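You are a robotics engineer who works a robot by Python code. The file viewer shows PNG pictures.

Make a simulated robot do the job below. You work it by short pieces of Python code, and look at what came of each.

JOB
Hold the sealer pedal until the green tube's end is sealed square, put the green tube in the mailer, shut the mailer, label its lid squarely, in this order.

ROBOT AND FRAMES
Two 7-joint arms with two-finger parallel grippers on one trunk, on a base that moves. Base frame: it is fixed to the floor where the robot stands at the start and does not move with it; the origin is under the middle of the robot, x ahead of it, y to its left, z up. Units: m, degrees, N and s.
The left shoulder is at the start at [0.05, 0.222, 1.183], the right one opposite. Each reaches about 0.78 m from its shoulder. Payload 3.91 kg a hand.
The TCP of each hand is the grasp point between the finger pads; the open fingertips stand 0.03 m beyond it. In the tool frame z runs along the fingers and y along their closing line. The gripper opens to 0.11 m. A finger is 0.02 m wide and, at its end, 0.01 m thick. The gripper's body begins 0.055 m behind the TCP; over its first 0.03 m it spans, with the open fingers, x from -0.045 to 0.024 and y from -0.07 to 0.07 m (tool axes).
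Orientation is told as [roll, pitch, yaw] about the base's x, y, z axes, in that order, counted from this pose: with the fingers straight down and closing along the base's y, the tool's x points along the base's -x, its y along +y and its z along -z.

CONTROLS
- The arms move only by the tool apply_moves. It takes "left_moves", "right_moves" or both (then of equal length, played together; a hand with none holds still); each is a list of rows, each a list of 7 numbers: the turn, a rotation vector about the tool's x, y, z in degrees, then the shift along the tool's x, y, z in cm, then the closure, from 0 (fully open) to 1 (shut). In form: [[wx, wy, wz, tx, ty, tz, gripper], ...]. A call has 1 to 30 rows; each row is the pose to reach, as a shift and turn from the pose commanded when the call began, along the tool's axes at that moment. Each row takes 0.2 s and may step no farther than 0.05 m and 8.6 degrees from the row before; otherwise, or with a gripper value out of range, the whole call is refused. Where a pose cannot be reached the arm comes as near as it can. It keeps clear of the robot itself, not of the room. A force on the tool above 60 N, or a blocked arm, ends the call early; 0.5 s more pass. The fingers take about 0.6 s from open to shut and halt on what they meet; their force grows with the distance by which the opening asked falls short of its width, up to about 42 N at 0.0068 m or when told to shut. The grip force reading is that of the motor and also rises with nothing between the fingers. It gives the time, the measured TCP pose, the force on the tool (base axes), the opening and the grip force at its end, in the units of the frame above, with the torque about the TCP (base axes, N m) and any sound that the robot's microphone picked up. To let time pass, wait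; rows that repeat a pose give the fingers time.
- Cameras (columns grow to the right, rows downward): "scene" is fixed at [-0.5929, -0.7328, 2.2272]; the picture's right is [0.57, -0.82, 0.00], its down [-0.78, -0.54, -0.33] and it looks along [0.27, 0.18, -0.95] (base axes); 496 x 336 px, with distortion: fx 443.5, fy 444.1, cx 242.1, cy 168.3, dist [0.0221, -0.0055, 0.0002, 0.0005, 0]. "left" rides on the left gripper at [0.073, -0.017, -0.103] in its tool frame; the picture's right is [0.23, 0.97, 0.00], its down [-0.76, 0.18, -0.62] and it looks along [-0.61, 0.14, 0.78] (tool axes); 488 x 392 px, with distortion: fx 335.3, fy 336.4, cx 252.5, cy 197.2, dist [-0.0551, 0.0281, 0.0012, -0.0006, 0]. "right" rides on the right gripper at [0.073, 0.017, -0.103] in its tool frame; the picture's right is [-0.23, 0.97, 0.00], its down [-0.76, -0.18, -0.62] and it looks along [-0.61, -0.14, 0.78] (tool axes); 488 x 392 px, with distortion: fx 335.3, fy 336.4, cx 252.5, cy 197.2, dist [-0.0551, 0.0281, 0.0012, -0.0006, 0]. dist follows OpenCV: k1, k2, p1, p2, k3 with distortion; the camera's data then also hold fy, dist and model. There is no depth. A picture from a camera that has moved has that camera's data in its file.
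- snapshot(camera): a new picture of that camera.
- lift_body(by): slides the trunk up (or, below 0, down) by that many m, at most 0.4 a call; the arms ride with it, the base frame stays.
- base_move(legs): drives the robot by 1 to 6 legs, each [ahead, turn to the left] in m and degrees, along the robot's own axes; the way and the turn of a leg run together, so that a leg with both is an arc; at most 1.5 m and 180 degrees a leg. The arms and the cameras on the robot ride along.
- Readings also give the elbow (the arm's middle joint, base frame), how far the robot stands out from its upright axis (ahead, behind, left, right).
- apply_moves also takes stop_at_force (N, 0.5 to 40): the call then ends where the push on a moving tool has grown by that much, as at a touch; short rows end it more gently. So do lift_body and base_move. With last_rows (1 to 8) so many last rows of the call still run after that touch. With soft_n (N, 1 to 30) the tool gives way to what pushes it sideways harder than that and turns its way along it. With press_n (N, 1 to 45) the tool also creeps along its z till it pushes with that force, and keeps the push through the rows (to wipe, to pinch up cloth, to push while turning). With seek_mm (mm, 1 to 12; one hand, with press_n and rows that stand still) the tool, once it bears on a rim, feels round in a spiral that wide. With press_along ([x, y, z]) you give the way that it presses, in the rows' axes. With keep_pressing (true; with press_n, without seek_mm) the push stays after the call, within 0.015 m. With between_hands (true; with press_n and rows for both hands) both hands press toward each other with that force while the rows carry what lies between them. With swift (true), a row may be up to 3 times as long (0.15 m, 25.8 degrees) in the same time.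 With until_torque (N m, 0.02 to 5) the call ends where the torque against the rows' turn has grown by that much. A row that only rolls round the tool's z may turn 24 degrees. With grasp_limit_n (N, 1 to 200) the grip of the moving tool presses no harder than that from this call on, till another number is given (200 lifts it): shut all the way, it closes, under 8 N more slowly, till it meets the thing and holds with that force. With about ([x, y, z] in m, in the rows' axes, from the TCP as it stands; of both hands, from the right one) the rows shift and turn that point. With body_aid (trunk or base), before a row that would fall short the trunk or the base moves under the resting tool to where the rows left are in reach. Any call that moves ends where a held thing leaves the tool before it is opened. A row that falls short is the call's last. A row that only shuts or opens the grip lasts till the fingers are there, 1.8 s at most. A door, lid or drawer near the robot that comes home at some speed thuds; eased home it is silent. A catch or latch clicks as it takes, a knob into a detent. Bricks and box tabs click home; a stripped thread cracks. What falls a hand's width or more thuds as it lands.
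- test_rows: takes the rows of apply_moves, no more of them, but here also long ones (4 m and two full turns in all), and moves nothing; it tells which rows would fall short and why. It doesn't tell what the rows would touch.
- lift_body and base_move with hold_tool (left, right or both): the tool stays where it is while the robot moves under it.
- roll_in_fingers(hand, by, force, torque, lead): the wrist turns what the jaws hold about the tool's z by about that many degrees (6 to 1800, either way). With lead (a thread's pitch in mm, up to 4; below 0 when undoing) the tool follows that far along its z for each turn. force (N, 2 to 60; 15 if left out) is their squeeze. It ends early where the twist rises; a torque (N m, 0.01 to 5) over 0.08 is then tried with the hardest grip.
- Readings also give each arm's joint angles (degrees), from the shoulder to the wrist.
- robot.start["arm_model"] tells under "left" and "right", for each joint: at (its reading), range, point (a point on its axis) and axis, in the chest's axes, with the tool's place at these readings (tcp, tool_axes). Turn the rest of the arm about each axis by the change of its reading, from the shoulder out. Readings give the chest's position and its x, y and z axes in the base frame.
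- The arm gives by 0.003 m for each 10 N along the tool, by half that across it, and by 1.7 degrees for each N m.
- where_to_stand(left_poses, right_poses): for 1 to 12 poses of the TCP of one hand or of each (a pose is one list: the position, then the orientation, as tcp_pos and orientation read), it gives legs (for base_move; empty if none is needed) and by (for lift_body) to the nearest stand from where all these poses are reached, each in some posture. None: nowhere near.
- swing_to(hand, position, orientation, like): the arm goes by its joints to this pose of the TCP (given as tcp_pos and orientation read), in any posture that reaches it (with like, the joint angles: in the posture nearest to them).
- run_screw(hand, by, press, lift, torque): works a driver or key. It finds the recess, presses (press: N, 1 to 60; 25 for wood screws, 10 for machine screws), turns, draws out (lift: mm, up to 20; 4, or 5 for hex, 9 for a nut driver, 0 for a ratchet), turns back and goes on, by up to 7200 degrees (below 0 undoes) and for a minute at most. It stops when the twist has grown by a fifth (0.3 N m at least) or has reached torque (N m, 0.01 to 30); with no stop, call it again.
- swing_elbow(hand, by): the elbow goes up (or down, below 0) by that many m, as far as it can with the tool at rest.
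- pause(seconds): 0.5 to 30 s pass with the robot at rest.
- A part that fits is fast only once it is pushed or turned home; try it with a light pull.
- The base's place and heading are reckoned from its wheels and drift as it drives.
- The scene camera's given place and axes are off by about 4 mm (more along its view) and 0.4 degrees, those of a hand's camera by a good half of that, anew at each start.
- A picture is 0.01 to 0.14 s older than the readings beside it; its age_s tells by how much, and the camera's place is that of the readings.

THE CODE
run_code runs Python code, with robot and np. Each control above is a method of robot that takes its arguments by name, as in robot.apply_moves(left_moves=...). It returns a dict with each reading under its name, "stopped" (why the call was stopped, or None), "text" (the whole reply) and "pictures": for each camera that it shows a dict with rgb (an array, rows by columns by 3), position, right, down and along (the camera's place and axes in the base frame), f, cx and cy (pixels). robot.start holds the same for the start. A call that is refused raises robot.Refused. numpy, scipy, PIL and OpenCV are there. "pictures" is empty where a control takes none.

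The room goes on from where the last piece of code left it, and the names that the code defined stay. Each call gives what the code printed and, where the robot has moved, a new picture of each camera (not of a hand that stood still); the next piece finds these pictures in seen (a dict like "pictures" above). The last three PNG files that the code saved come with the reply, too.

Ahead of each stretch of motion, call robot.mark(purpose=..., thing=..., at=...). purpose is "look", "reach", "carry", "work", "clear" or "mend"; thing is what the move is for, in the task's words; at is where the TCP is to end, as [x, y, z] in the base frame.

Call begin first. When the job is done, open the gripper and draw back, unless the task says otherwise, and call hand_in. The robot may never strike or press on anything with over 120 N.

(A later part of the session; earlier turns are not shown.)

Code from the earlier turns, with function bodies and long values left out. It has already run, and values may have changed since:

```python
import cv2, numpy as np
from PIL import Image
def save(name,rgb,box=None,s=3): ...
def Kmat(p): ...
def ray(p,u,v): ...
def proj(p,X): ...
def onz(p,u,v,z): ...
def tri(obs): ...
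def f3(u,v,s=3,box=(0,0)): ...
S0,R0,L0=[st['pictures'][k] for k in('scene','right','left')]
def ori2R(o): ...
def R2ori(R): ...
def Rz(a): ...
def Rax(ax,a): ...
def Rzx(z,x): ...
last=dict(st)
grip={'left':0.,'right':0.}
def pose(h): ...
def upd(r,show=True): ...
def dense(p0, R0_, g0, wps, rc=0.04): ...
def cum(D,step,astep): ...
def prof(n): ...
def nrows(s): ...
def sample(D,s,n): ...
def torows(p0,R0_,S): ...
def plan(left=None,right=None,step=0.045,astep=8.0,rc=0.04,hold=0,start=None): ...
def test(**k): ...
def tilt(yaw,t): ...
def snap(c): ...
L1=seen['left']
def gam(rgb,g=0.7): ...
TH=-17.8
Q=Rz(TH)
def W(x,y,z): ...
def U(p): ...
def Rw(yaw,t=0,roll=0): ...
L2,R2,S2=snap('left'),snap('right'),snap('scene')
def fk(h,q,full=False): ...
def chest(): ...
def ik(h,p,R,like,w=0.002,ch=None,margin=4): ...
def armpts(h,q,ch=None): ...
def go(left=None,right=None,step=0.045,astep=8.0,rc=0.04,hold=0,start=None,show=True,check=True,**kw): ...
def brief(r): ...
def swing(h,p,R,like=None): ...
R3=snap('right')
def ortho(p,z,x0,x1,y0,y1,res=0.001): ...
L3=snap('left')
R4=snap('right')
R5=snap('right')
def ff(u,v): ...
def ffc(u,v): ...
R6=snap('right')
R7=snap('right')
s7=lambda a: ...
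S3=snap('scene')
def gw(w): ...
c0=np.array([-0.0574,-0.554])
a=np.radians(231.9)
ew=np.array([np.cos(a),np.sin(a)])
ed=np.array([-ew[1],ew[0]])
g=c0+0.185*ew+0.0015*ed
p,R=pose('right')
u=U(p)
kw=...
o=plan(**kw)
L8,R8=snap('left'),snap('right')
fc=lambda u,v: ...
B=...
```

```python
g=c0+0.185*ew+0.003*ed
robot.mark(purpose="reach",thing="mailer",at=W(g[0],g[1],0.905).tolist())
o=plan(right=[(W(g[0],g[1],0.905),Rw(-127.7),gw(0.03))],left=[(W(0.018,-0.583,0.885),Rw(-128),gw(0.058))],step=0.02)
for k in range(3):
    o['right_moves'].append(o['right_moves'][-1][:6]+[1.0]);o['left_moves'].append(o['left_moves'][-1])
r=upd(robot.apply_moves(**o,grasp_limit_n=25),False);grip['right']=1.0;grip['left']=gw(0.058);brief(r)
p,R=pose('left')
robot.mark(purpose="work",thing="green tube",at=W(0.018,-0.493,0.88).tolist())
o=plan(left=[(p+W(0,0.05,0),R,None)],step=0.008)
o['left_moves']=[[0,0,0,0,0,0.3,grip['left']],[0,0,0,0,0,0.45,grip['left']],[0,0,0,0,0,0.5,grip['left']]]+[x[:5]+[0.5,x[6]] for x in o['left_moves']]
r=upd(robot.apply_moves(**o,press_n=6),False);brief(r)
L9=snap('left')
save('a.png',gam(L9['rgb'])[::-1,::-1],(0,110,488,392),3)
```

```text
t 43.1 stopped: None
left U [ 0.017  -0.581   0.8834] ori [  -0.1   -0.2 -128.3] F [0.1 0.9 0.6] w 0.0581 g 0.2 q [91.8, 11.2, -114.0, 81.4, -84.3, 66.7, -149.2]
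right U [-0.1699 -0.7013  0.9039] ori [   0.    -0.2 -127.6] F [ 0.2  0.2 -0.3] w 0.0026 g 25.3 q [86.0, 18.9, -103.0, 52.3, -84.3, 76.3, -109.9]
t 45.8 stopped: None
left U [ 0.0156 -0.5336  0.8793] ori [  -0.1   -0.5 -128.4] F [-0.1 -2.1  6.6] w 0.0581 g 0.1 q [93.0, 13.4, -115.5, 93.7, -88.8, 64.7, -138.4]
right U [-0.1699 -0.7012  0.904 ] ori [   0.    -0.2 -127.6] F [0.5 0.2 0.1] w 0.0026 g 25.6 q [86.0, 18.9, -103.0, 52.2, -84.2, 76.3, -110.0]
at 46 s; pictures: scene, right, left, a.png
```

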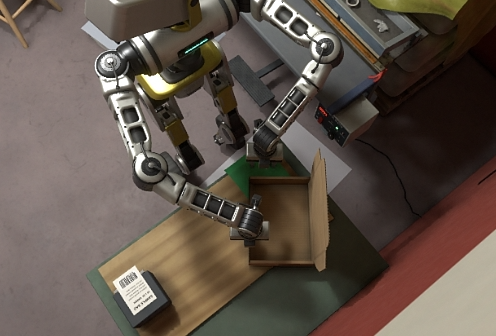

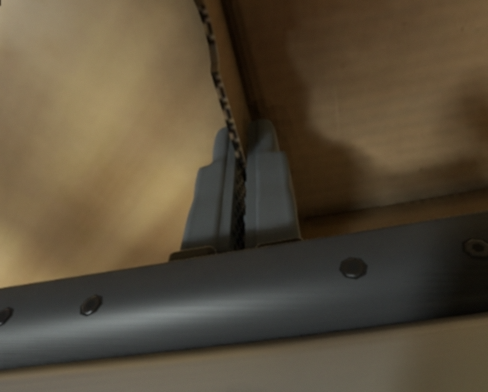

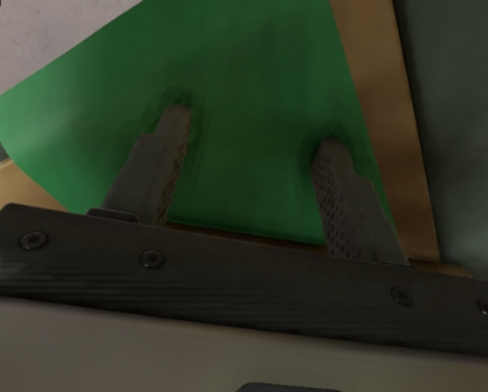

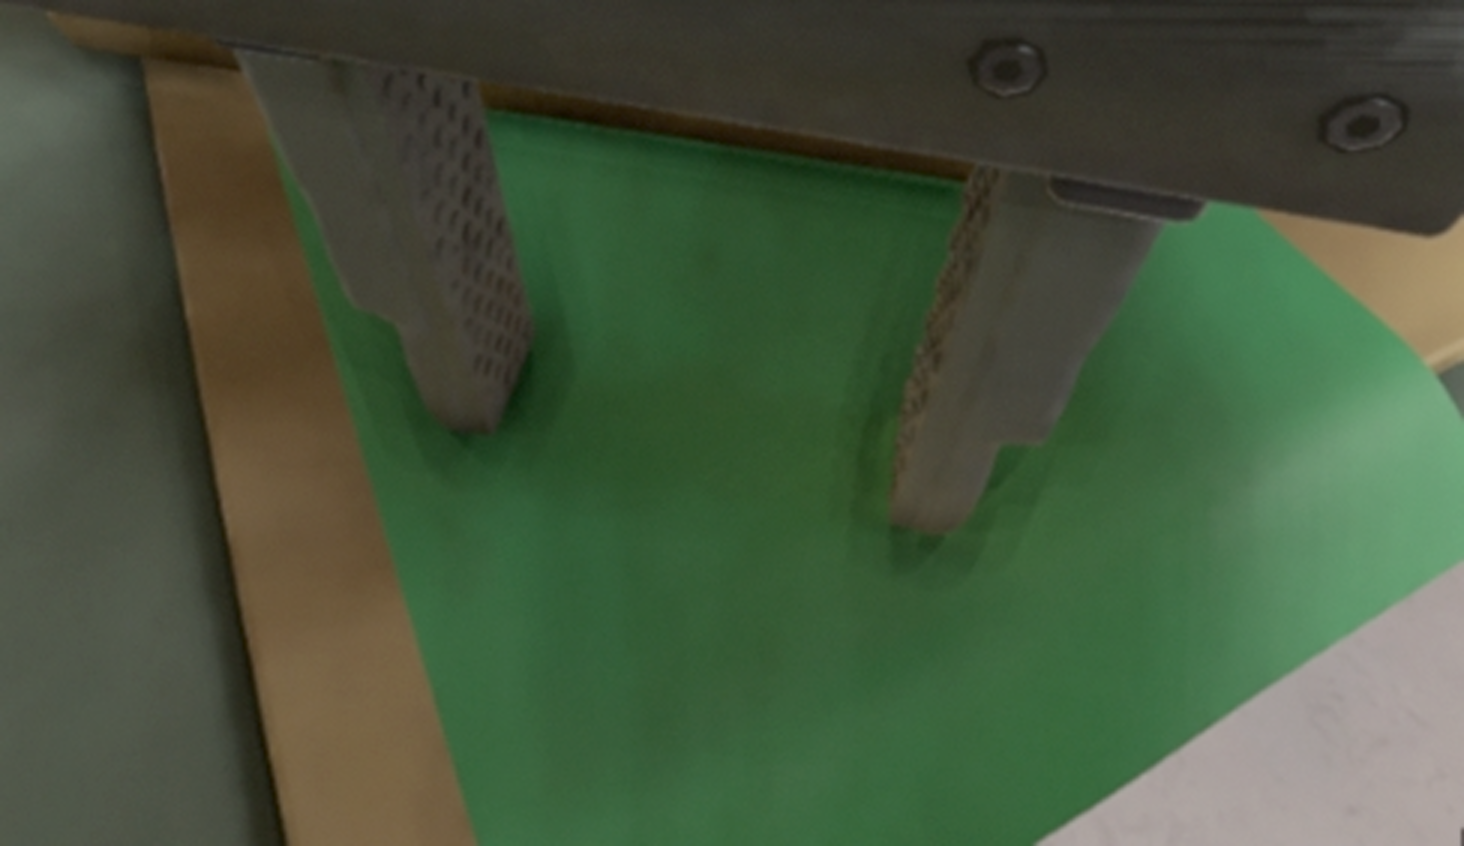

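```python
S9=snap('scene')
Image.fromarray(np.hstack([gam(ortho(x,0.851,-0.16,0.16,-0.68,-0.40,0.0004)) for x in(L9,S9)])).save('a.png')
print('table edge',[U(onz(R5,*ffc(*a),z)) for a in[(30,580),(700,580),(1400,565)] for z in(0.838,)])
print('board edge',[U(onz(R5,*ffc(*a),0.85)) for a in[(240,492),(700,497),(1400,478)]])
print(tri([(S0,*f3(834,408)),(R5,*ffc(24,580)),(R3,*ff(92,960))])[0]@Q, tri([(S0,*f3(815,433)),(R3,*ff(188,932)),(R7,444,41)])[0]@Q)
```

```text
table edge [array([ 0.1201, -0.4801,  0.838 ]), array([-0.0061, -0.481 ,  0.838 ]), array([-0.132 , -0.4822,  0.838 ])]
board edge [array([ 0.079 , -0.4916,  0.85  ]), array([-0.0064, -0.4907,  0.85  ]), array([-0.1319, -0.4924,  0.85  ])]
[ 0.1199 -0.4794  0.838 ] [ 0.0825 -0.492   0.8447]
at 46 s; pictures: a.png
```

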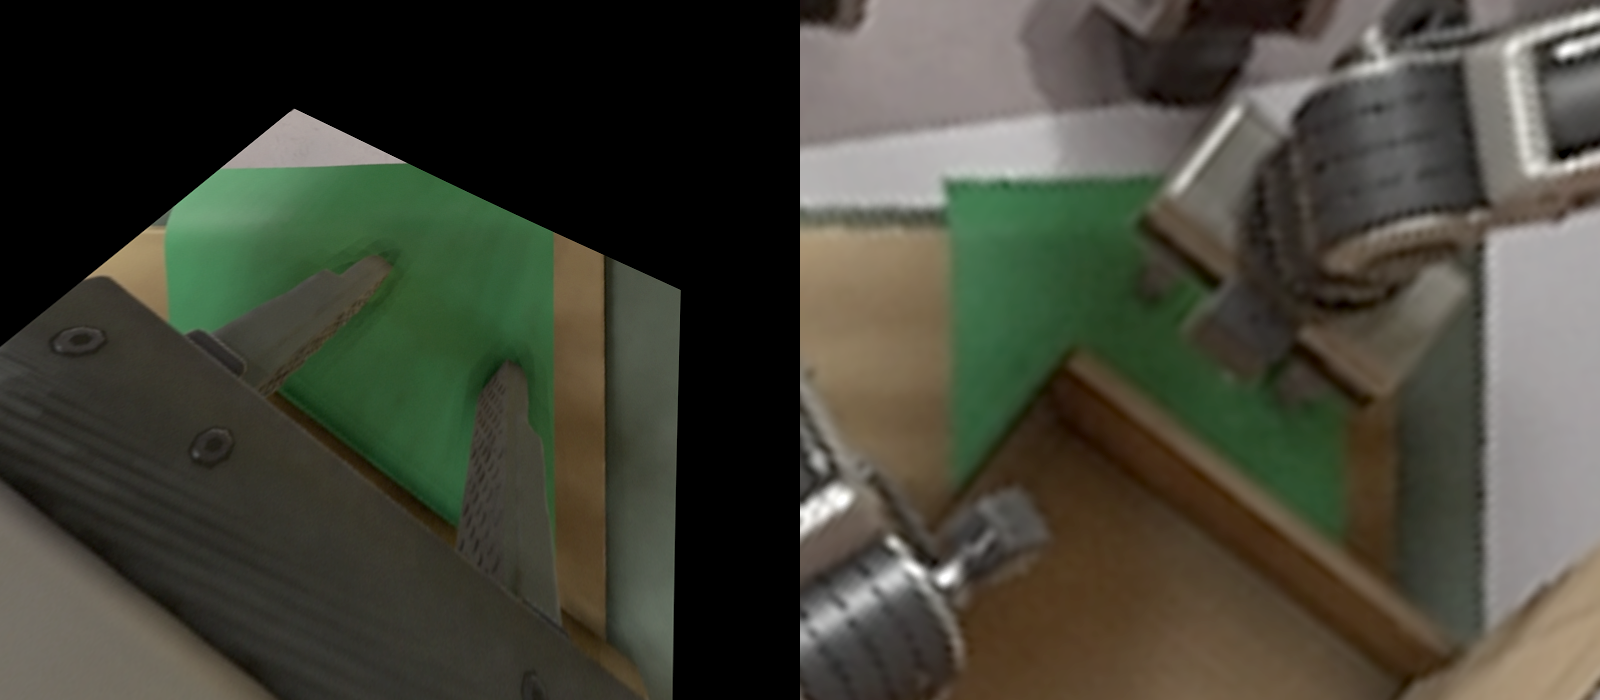

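```python
p,R=pose('left');u=U(p)
robot.mark(purpose="reach",thing="green tube",at=W(-0.016,-0.525,0.88).tolist())
r=go(left=[(W(u[0],u[1],0.895),Rw(-122),gw(0.055)),(W(-0.008,-0.525,0.897),Rw(-30),gw(0.046)),(W(-0.016,-0.525,0.884),Rw(0),gw(0.046))],rc=0.02,step=0.03,astep=8.4)
L10=snap('left')
Image.fromarray(gam(ortho(L10,0.851,-0.16,0.16,-0.68,-0.40,0.0004))).save('a.png')
```

```text
t 50.1 stopped: None
left U [-0.015  -0.5239  0.881 ] ori [ 0.6 -0.3  0.2] F [-0.2 -0.3  0. ] w 0.0462 g 0.1 q [94.5, 7.1, -116.8, 90.8, -84.9, 64.1, -7.8]
right U [-0.1698 -0.7014  0.904 ] ori [   0.1   -0.2 -127.6] F [ 1.1 -0.5  0.2] w 0.0026 g 25.6 q [86.8, 18.8, -104.5, 52.4, -82.9, 75.8, -109.9]
at 50 s; pictures: scene, left, a.png
```

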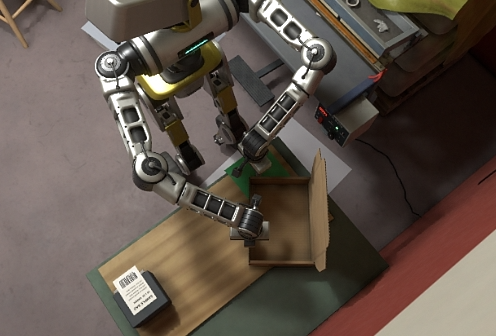

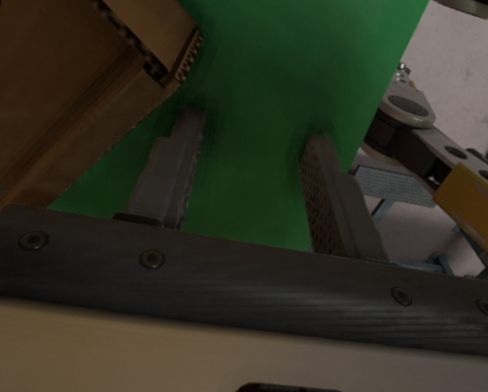

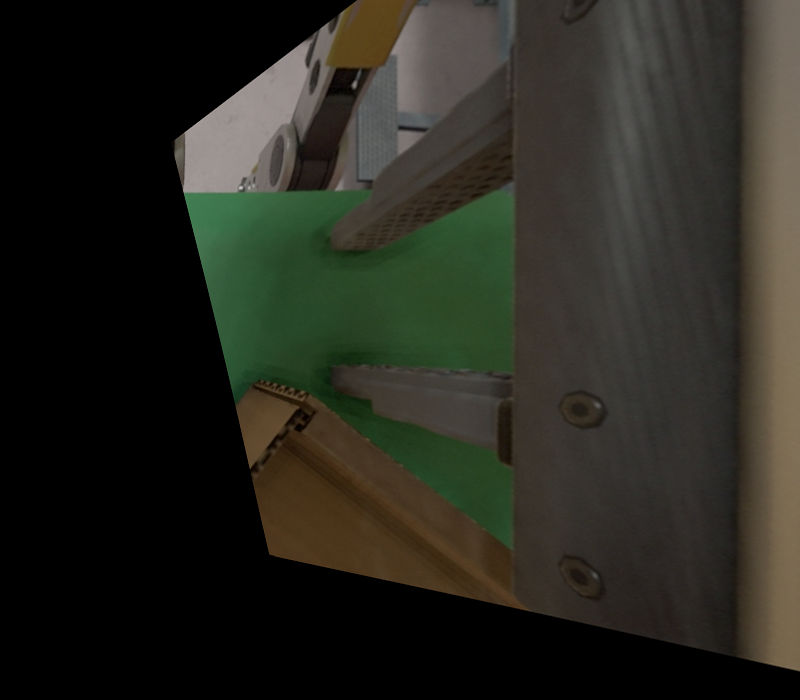

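```python
robot.mark(purpose="work",thing="green tube",at=W(-0.016,-0.525,0.879).tolist())
g0=grip['left']
rows=[[0,0,0,0,0,0.3,g0],[0,0,0,0,0,0.45,g0],[0,0,0,0,0,0.45,g0]]+[[0,0,0,0,0,0.45,g0+(1-g0)*k/5] for k in range(1,6)]+[[0,0,0,0,0,0.45,1.0]]
r=upd(robot.apply_moves(left_moves=rows,press_n=6,grasp_limit_n=200),False);grip['left']=1.0;brief(r)
L11=snap('left')
save('a.png',gam(L11['rgb'])[::-1,::-1],(0,110,488,392),3)
```

```text
t 53.2 stopped: None
left U [-0.0157 -0.5243  0.8798] ori [ 0.  -0.2  0.6] F [1.  0.3 7.2] w 0.0018 g 37.2 q [94.4, 7.0, -116.9, 91.1, -85.6, 63.9, -6.9]
right U [-0.1699 -0.7011  0.9042] ori [   0.1   -0.2 -127.6] F [ 0.7 -0.1 -0.2] w 0.0026 g 25.3 q [86.8, 18.8, -104.5, 52.4, -82.9, 75.8, -109.9]
at 53 s; pictures: scene, left, a.png
```

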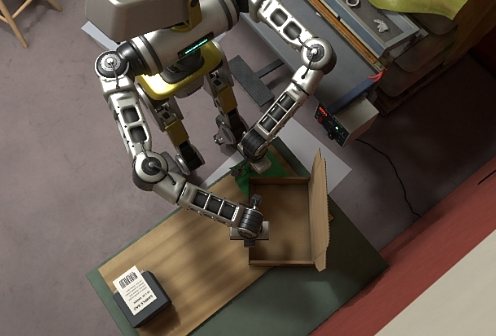

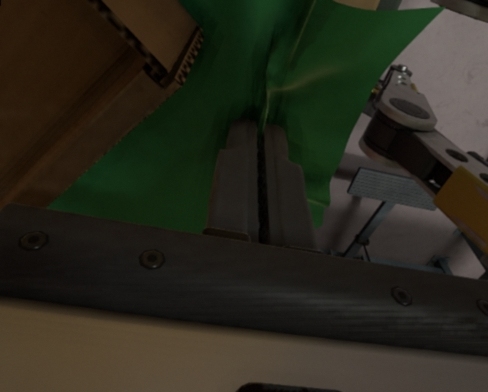

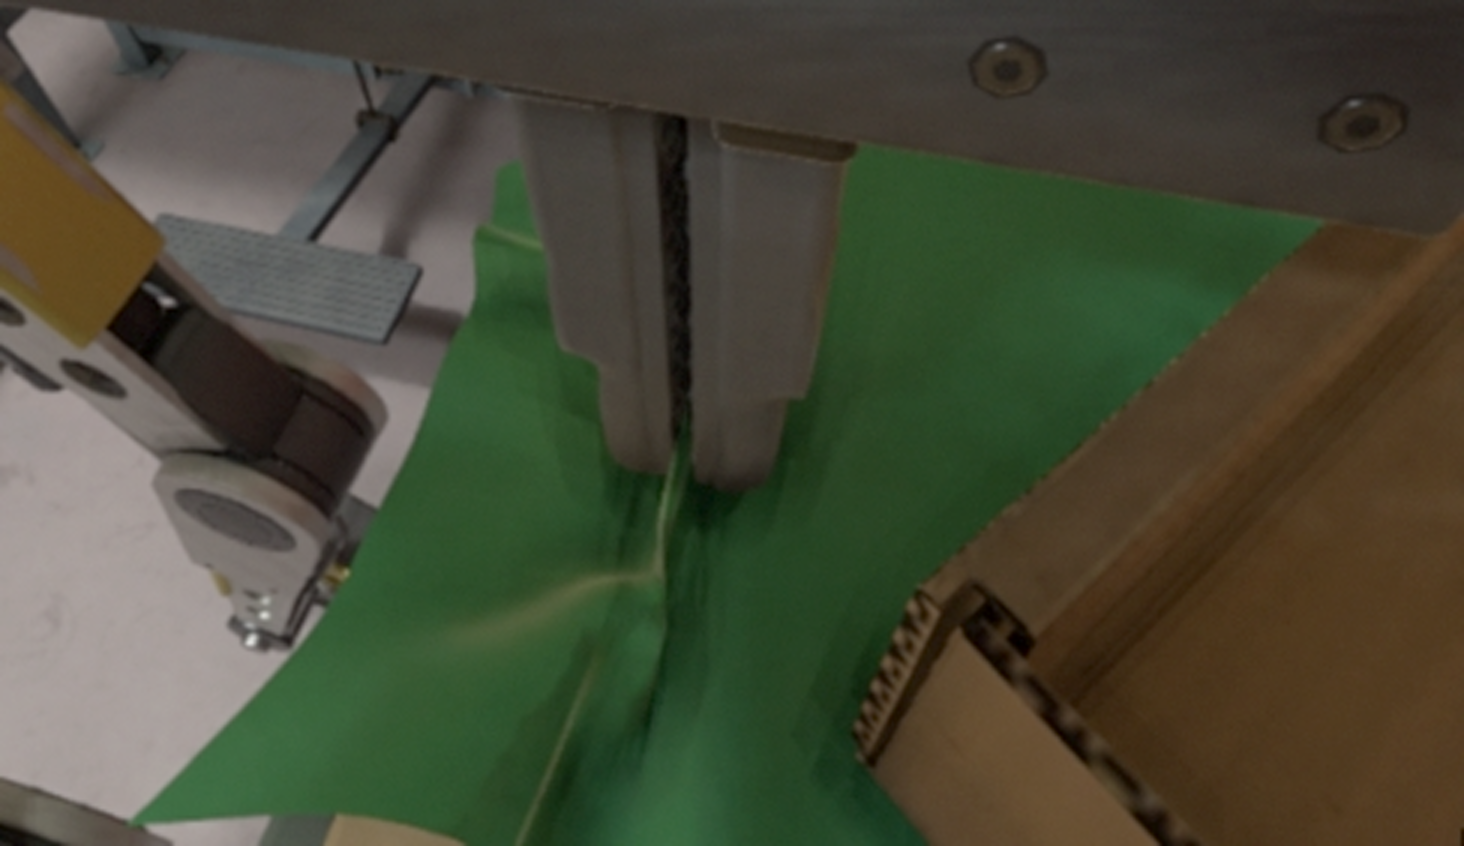

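```python
robot.mark(purpose="carry",thing="green tube",at=W(-0.01,-0.445,0.955).tolist())
r=go(left=[(W(-0.016,-0.515,0.892),Rw(0)),(W(-0.016,-0.47,0.915),Rw(0)),(W(-0.01,-0.445,0.955),Rw(0))],rc=0.02,step=0.015)
L12=snap('left');S12=snap('scene')
save('a.png',gam(L12['rgb'])[::-1,::-1],(0,110,488,392),3)
save('b.png',gam(S12['rgb']),(200,110,350,280),6)
```

```text
t 55.6 stopped: None
left U [-0.0096 -0.445   0.9509] ori [ 0.4  0.  -0.4] F [-0.6 -0.6 -0.4] w 0.0018 g 37.5 q [104.2, 11.4, -111.2, 112.0, -82.8, 68.0, 6.7]
right U [-0.1699 -0.7014  0.904 ] ori [   0.1   -0.2 -127.6] F [-0.4  0.7  0.2] w 0.0026 g 26.4 q [86.8, 18.9, -104.5, 52.5, -82.9, 75.8, -109.9]
at 56 s; pictures: scene, left, a.png, b.png
```

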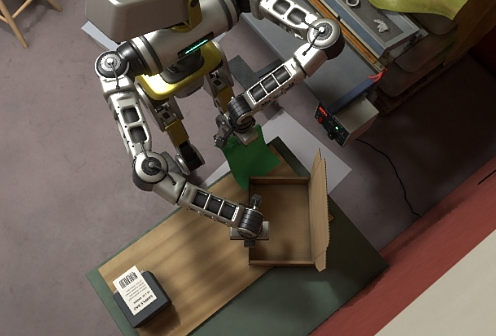

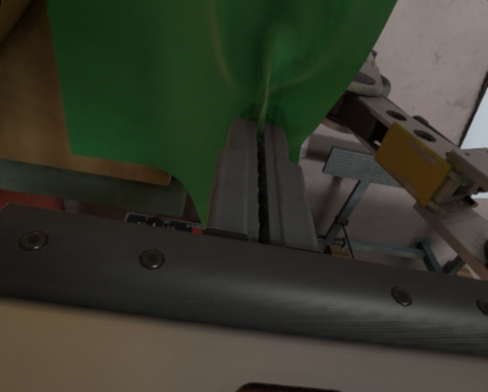

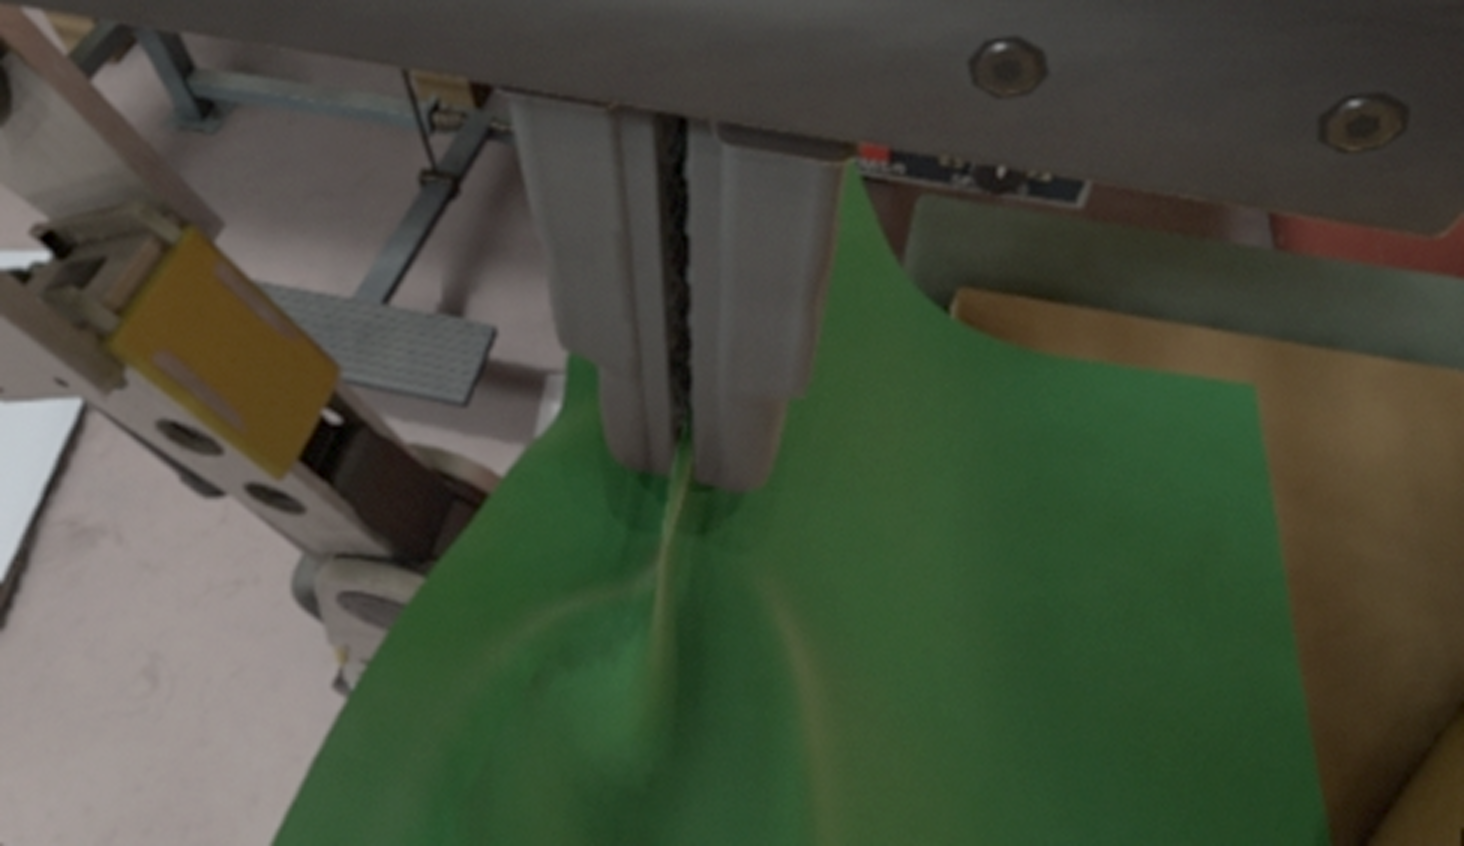

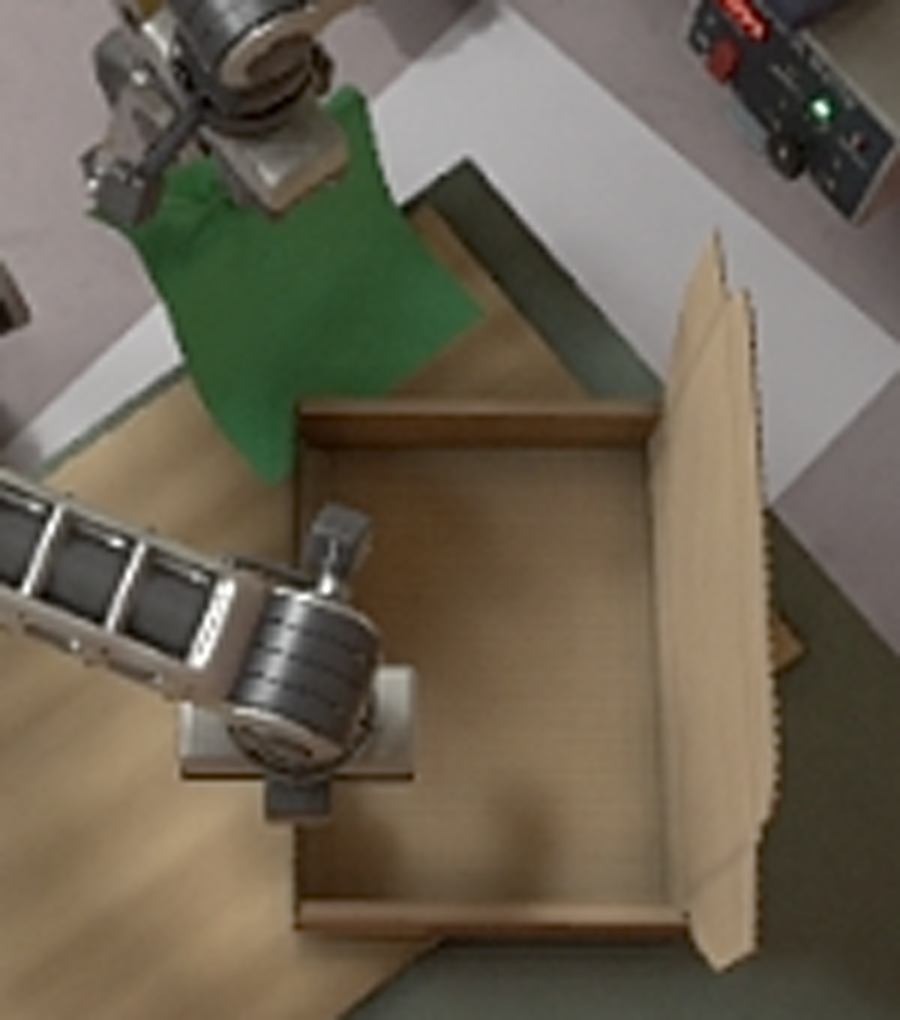

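```python
obs={'ped -x+y':[(S0,*f3(672,193)),(R0,*f3(1302,147)),(L3,*ff(252,1121))],
'ped +x+y':[(S0,*f3(716,166)),(R0,*f3(1272,229)),(L3,*ff(323,1069)),(L11,*fc(160,214))],
'ped +x-y':[(S0,*f3(823,290)),(R0,*f3(1018,202)),(L11,*fc(422,267)),(L12,*fc(496,326))],
'ped -x-y':[(S0,*f3(782,319)),(R0,*f3(1040,117)),(L11,*fc(387,340)),(L12,*fc(466,402))],
'orange front end':[(S0,*f3(878,320,5,(200,0))),(R0,*f3(686,598)),(L3,*ff(962,973))],
'orange back end':[(S0,*f3(890,297,5,(200,0))),(R0,*f3(686,621)),(L3,*ff(975,955))],
'jaw bottom front end':[(S0,*f3(893,290,5,(200,0))),(R0,*f3(671,635)),(L3,*ff(991,932))],
'jaw top front end':[(S0,*f3(925,245,5,(200,0))),(R0,*f3(665,698)),(L3,*ff(1012,878))],
'black mark':[(S0,*f3(692,92,5,(200,0))),(R0,*f3(969,662)),(L3,*ff(729,777))],
'tape':[(R0,*f3(1075,603)),(L0,*f3(205,275)),(L3,*ff(627,789))],
'tape2':[(L0,*f3(645,490)),(L3,*ff(430,660))],
'apron corner L':[(L1,*ff(742,971)),(L1,*ff(742,971))]}
for n,ob in obs.items():
    try: X,e=tri(ob);print(n,U(X),e)
    except Exception as ex: pass
for p_,a in[(R0,f3(900,276)),(S0,f3(860,195)),(L0,f3(1000,235)),(L3,ff(400,990))]:
    print([U(onz(p_,*a,z))[:2] for z in(0.74,0.76,0.78)])
save('a.png',gam(L3['rgb'])[::-1,::-1],(200,230,370,370),8)
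save('b.png',gam(L0['rgb'])[::-1,::-1],(110,120,380,280),5)
```

```text
ped -x+y [0.3767 0.213  0.1546] [0.0028, 0.0047, 0.0036]
ped +x+y [0.4736 0.2178 0.1466] [0.0033, 0.005, 0.0034, 0.0057]
ped +x-y [ 0.4722 -0.099   0.1496] [0.0013, 0.0068, 0.0036, 0.0034]
ped -x-y [ 0.3797 -0.0975  0.1437] [0.0024, 0.0033, 0.0016, 0.0021]
orange front end [ 0.6064 -0.4572  0.7796] [0.0048, 0.0044, 0.0077]
orange back end [ 0.6162 -0.4561  0.7937] [0.005, 0.0042, 0.0059]
jaw bottom front end [ 0.5916 -0.4659  0.8411] [0.0036, 0.0037, 0.004]
jaw top front end [ 0.6077 -0.4653  0.8811] [0.0034, 0.0051, 0.0073]
black mark [ 0.5897 -0.2547  0.8459] [0.0027, 0.0038, 0.0039]
tape [ 0.5967 -0.1525  0.7605] [0.005, 0.0025, 0.0032]
tape2 [0.5975 0.1135 0.7578] [0.0009, 0.0009]
apron corner L [ 0.1761 -0.1408  1.7284] [0.0, 0.0]
[array([ 0.3589, -0.3348]), array([ 0.3514, -0.3383]), array([ 0.344 , -0.3418])]
[array([ 0.3639, -0.2428]), array([ 0.3544, -0.2514]), array([ 0.3449, -0.2599])]
[array([0.3646, 0.2067]), array([0.3612, 0.1991]), array([0.3578, 0.1914])]
[array([ 0.3578, -0.1618]), array([ 0.3494, -0.1755]), array([ 0.341 , -0.1892])]
at 56 s; pictures: a.png, b.png
```

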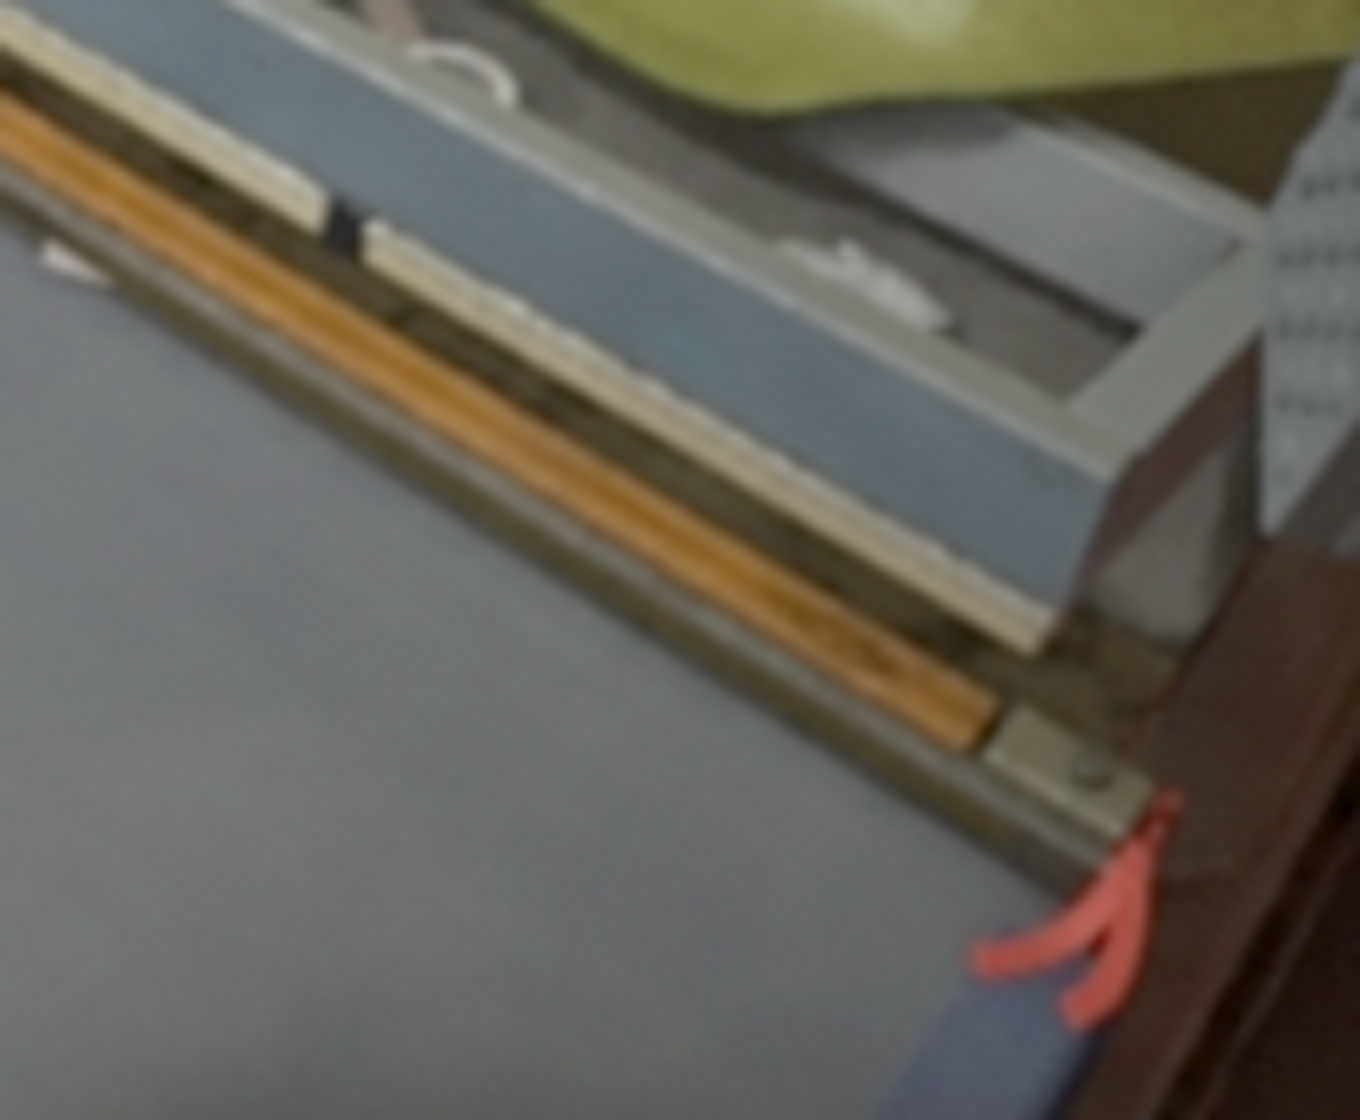

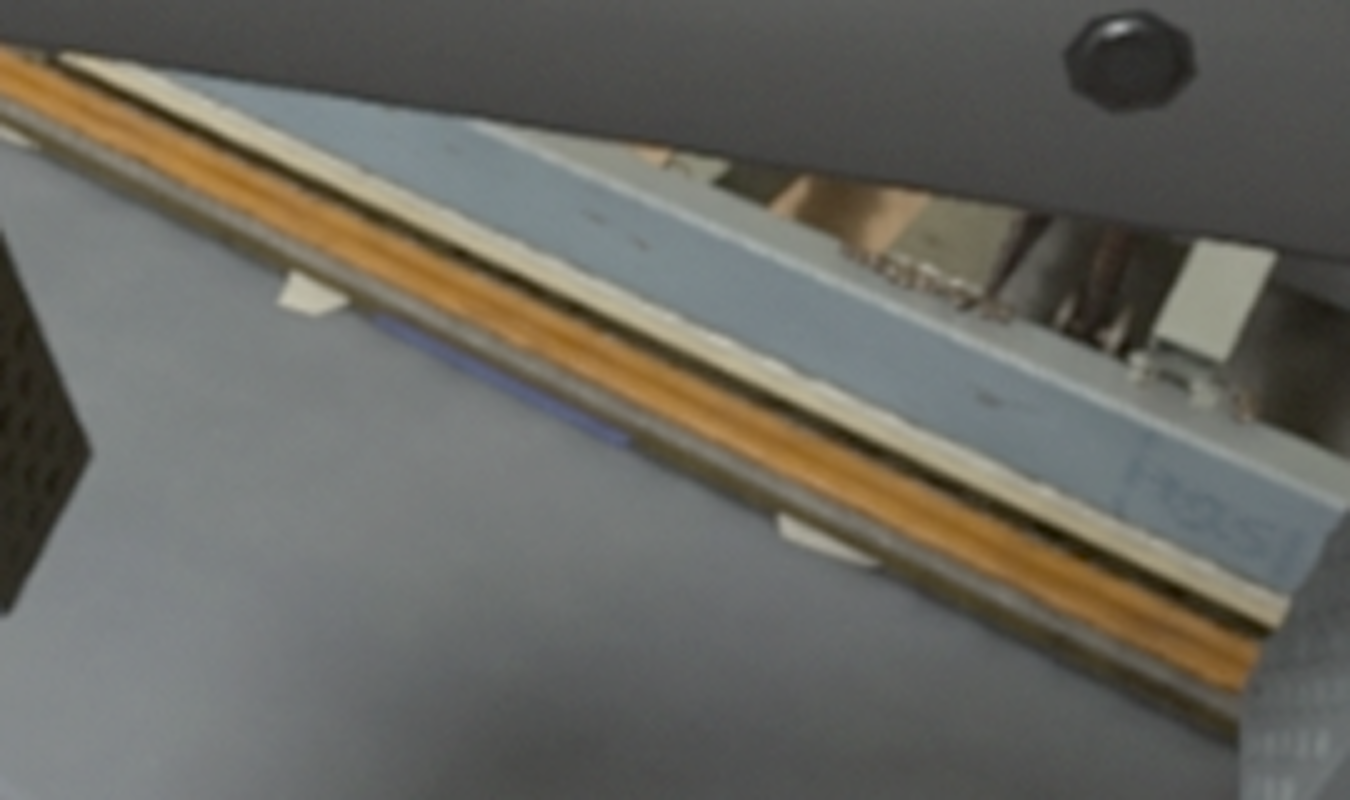

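```python
def ony(p,u,v,y):
    o,d=ray(p,u,v);return o+d*(y-o[1])/d[1]
for y in(-0.17,-0.2,-0.23):
    print(y,[ony(S0,*f3(*a),y) for a in[(592,280),(683,308),(657,478)]])
def P6(p,R): return [*map(float,p),*map(float,R2ori(R))]
for h,yy in(('right',-0.05),('left',0.17)):
  for t in(20,35):
    ps=[P6(W(0.41,yy,z),Rw(0,t)) for z in(0.22,0.09)]
    r=robot.where_to_stand(**{h+'_poses':ps});print(h,t,r['text'])
print(U([last['robot x, y, heading'][0],last['robot x, y, heading'][1],0]),last['robot x, y, heading'])
```

```text
-0.17 [array([-0.0576, -0.17  ,  0.834 ]), array([ 0.1094, -0.17  ,  0.499 ]), array([ 0.004 , -0.17  ,  0.0235])]
-0.2 [array([-0.0862, -0.2   ,  0.9083]), array([ 0.072 , -0.2   ,  0.5911]), array([-0.0278, -0.2   ,  0.141 ])]
-0.23 [array([-0.1147, -0.23  ,  0.9826]), array([ 0.0346, -0.23  ,  0.6832]), array([-0.0596, -0.23  ,  0.2585])]
right 20 legs: None
by: None
right 35 legs: None
by: None
left 20 legs: [[-0.075, 0.0], [0.0, 30.0]]
by: -0.4
left 35 legs: [[-0.075, 0.0], [0.0, 60.0]]
by: -0.4
[ 0.0014 -0.122   0.    ] [-0.036, -0.1166, -108.2]
at 56 s; pictures: scene
```

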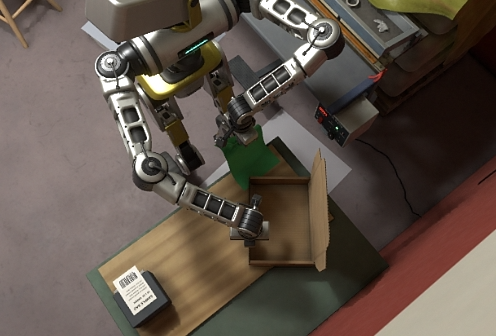

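```python
def chest_at(x,y,hd,z=1.182): return W(x,y,z),Q@Rz(hd)
def Rlay(t,yaw=0): return Q@Rz(yaw)@Rax([0,1,0],-t)@ori2R([0,0,-90])
print(Q.T@Rlay(50))
ch=chest_at(0,-0.047,-30)
for Yt in(-0.2,-0.1,0.0,0.1):
    for like in([100,20,-100,100,-80,70,-150],[100,20,-100,100,-80,70,140],[40,20,-40,90,-80,40,100]):
        out=[]
        for tip,t in(((0.43,Yt,0.92),35),((0.60,Yt,0.79),50)):
            R=Rlay(t);p=W(*tip)-0.03*R[:,2];q,e,ea=ik('left',p,R,like,ch=ch);out.append((q.round(0),round(e,2),round(ea,1),armpts('left',q,ch)[0].round(2)));like=q
        print(Yt,*out[0],'|',*out[1])
```

```text
[[-0.      0.6428  0.766 ]
 [ 1.      0.      0.    ]
 [-0.      0.766  -0.6428]]
-0.2 [ 104.   12. -121.  111. -115.   82. -136.] 0.0 0.0 [0.43 0.02 1.24] | [  85.    8. -137.   74. -138.   64. -139.] 0.0 0.0 [ 0.42 -0.    1.14]
-0.2 [  44.   19.  -55.  112. -160.  111.  168.] 2.22 11.7 [0.38 0.09 0.98] | [  54.   20.  -73.   71. -160.   75.  168.] 1.68 14.6 [0.4  0.08 1.02]
-0.2 [  44.   19.  -55.  112. -160.  111.  168.] 2.22 11.7 [0.38 0.09 0.98] | [  54.   20.  -73.   71. -160.   75.  168.] 1.68 14.6 [0.4  0.08 1.02]
-0.1 [ 104.   31. -124.  131. -125.   86. -134.] 0.0 0.0 [0.45 0.11 1.24] | [  86.   26. -137.   93. -152.   67. -134.] 0.0 0.0 [0.45 0.09 1.15]
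-0.1 [  31.   36.  -46.  133. -160.  111.  168.] 1.89 9.3 [0.36 0.19 0.97] | [  45.   39.  -67.   91. -160.   74.  168.] 1.68 14.4 [0.4  0.18 1.02]
-0.1 [  31.   36.  -46.  133. -160.  111.  168.] 1.89 9.3 [0.36 0.19 0.97] | [  45.   39.  -67.   91. -160.   74.  168.] 1.68 14.4 [0.4  0.18 1.02]
0.0 [ 102.   52. -125.  140. -132.   89. -145.] 1.97 4.1 [0.43 0.22 1.21] | [  90.   41. -143.  103. -160.   66. -134.] 0.35 2.8 [0.45 0.17 1.17]
0.0 [  18.   47.  -35.  140. -160.  111.  168.] 2.75 2.9 [0.33 0.26 0.99] | [  32.   55.  -57.  102. -160.   68.  168.] 1.58 13.0 [0.36 0.27 1.03]
0.0 [  18.   47.  -35.  140. -160.  111.  168.] 2.75 2.9 [0.33 0.26 0.99] | [  32.   55.  -57.  102. -160.   68.  168.] 1.58 13.0 [0.36 0.27 1.03]
0.1 [ 117.   79. -143.  140. -135.   77. -168.] 4.99 9.1 [0.36 0.34 1.2 ] | [  93.   60. -143.  107. -160.   57. -148.] 1.21 9.7 [0.42 0.26 1.17]
0.1 [ 125.   98. -143.  140. -131.   74.  168.] 4.8 10.8 [0.29 0.38 1.15] | [   9.   68.  -38.  107. -160.   56.  168.] 1.39 11.2 [0.32 0.34 1.07]
0.1 [ -10.   72.   -5.  140. -139.   91.  168.] 4.87 9.2 [0.3  0.36 1.09] | [   9.   68.  -38.  107. -160.   56.  168.] 1.39 11.2 [0.32 0.34 1.07]
at 56 s; pictures: none, as the robot has not moved
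```

```python
p,R=pose('right');u=U(p)
robot.mark(purpose="carry",thing="green tube",at=W(0.07,-0.48,1.10).tolist())
o=plan(left=[(W(0.0,-0.455,1.02),Rw(-3)),(W(0.07,-0.48,1.10),Rw(-45))],right=[(W(u[0],u[1],0.985),R),(W(-0.18,-0.62,1.05),Rw(-110)),(W(-0.17,-0.53,1.08),Rw(-80))],step=0.03,astep=6)
# right waits and opens while the left draws the last bit out
n=len(o['right_moves'])
rr=[[0,0,0,0,0,0,1.0],[0,0,0,0,0,0,1.0],[0,0,0,0,0,0,gw(0.035)],[0,0,0,0,0,0,gw(0.035)]]+[x[:6]+[gw(0.035)] for x in o['right_moves']]
ll=plan(left=[(W(0.0,-0.455,1.02),Rw(-3)),(W(0.07,-0.48,1.10),Rw(-45))],step=0.016,astep=4)['left_moves']
print(len(rr),len(ll))
while len(ll)<len(rr): ll.append(ll[-1])
while len(rr)<len(ll): rr.append(rr[-1])
t=robot.test_rows(left_moves=ll,right_moves=rr);print(t['text'])
assert 'fall short' not in t['text']
r=upd(robot.apply_moves(left_moves=ll,right_moves=rr),False);grip['right']=gw(0.035);brief(r)
L13=snap('left');S13=snap('scene');R13=snap('right')
save('b.png',gam(S13['rgb']),(200,90,350,280),5)
```

```text
17 17
every row is in reach
t 59.9 stopped: None
left U [ 0.0686 -0.478   1.1025] ori [ -0.1  -0.2 -44.8] F [ 0.2 -0.2  0.2] w 0.0018 g 36.6 q [115.7, 30.3, -96.2, 112.7, -67.1, 88.1, -53.6]
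right U [-0.1696 -0.5303  1.0789] ori [ -0.   -0.1 -79.9] F [ 0.  -0.1  0.1] w 0.0347 g 0.0 q [108.2, 43.9, -95.5, 108.1, -75.5, 92.7, -126.7]
at 60 s; pictures: scene, right, left, b.png
```

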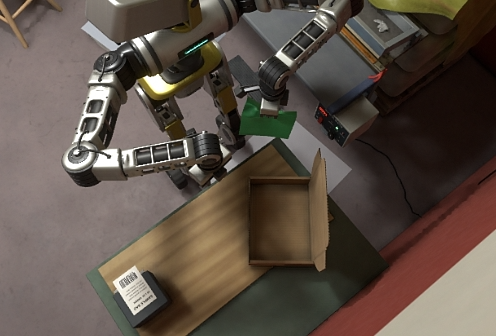

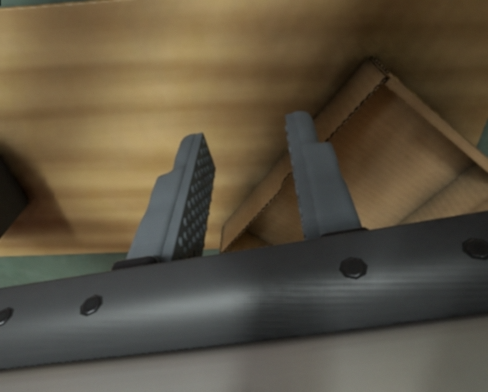

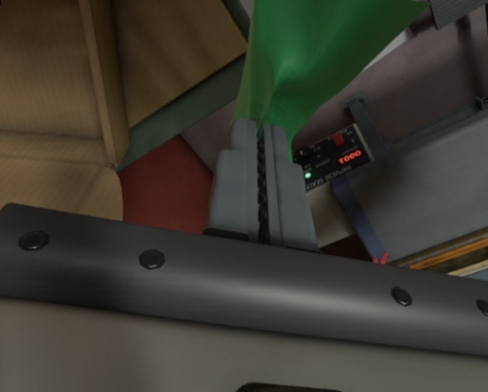

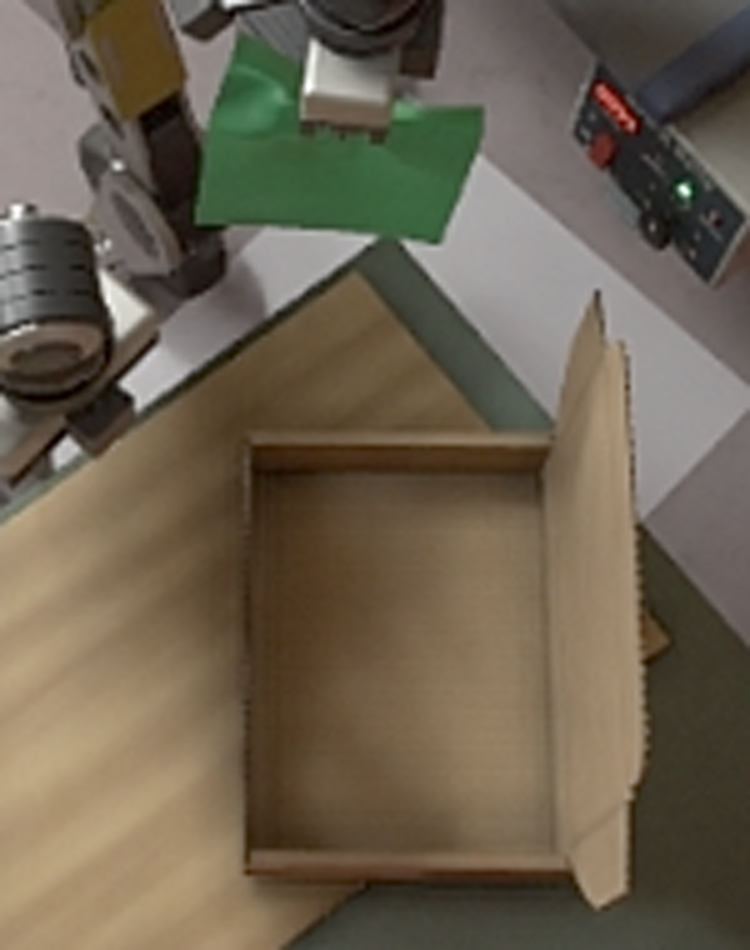

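```python
robot.mark(purpose="carry",thing="green tube",at=W(0.33,-0.12,1.10).tolist())
r=upd(robot.base_move(legs=[[-0.15,0],[0,55.4]]),False);brief(r)
print(U([*r['robot x, y, heading'][:2],0]),r['robot x, y, heading'][2]-TH)
L14=snap('left');S14=snap('scene');R14=snap('right')
save('a.png',gam(L14['rgb'])[::-1,::-1],(0,110,488,392),3)
save('b.png',gam(R14['rgb'])[::-1,::-1],(0,110,488,392),3)
```

```text
t 71.2 stopped: None
left U [ 0.3364 -0.1146  1.1018] ori [-0.1 -0.1 10.9] F [ 0.7  0.8 -0.6] w 0.0018 g 37.3 q [115.5, 30.3, -96.2, 112.7, -67.3, 88.1, -53.6]
right U [ 0.247  -0.3421  1.0798] ori [ -0.1  -0.1 -24. ] F [ 0.7 -0.3 -0.1] w 0.0347 g 0.0 q [108.1, 43.9, -95.5, 108.0, -75.5, 92.7, -126.8]
[0.0006 0.0297 0.    ] -34.400000000000006
at 71 s; pictures: scene, right, left, a.png, b.png
```

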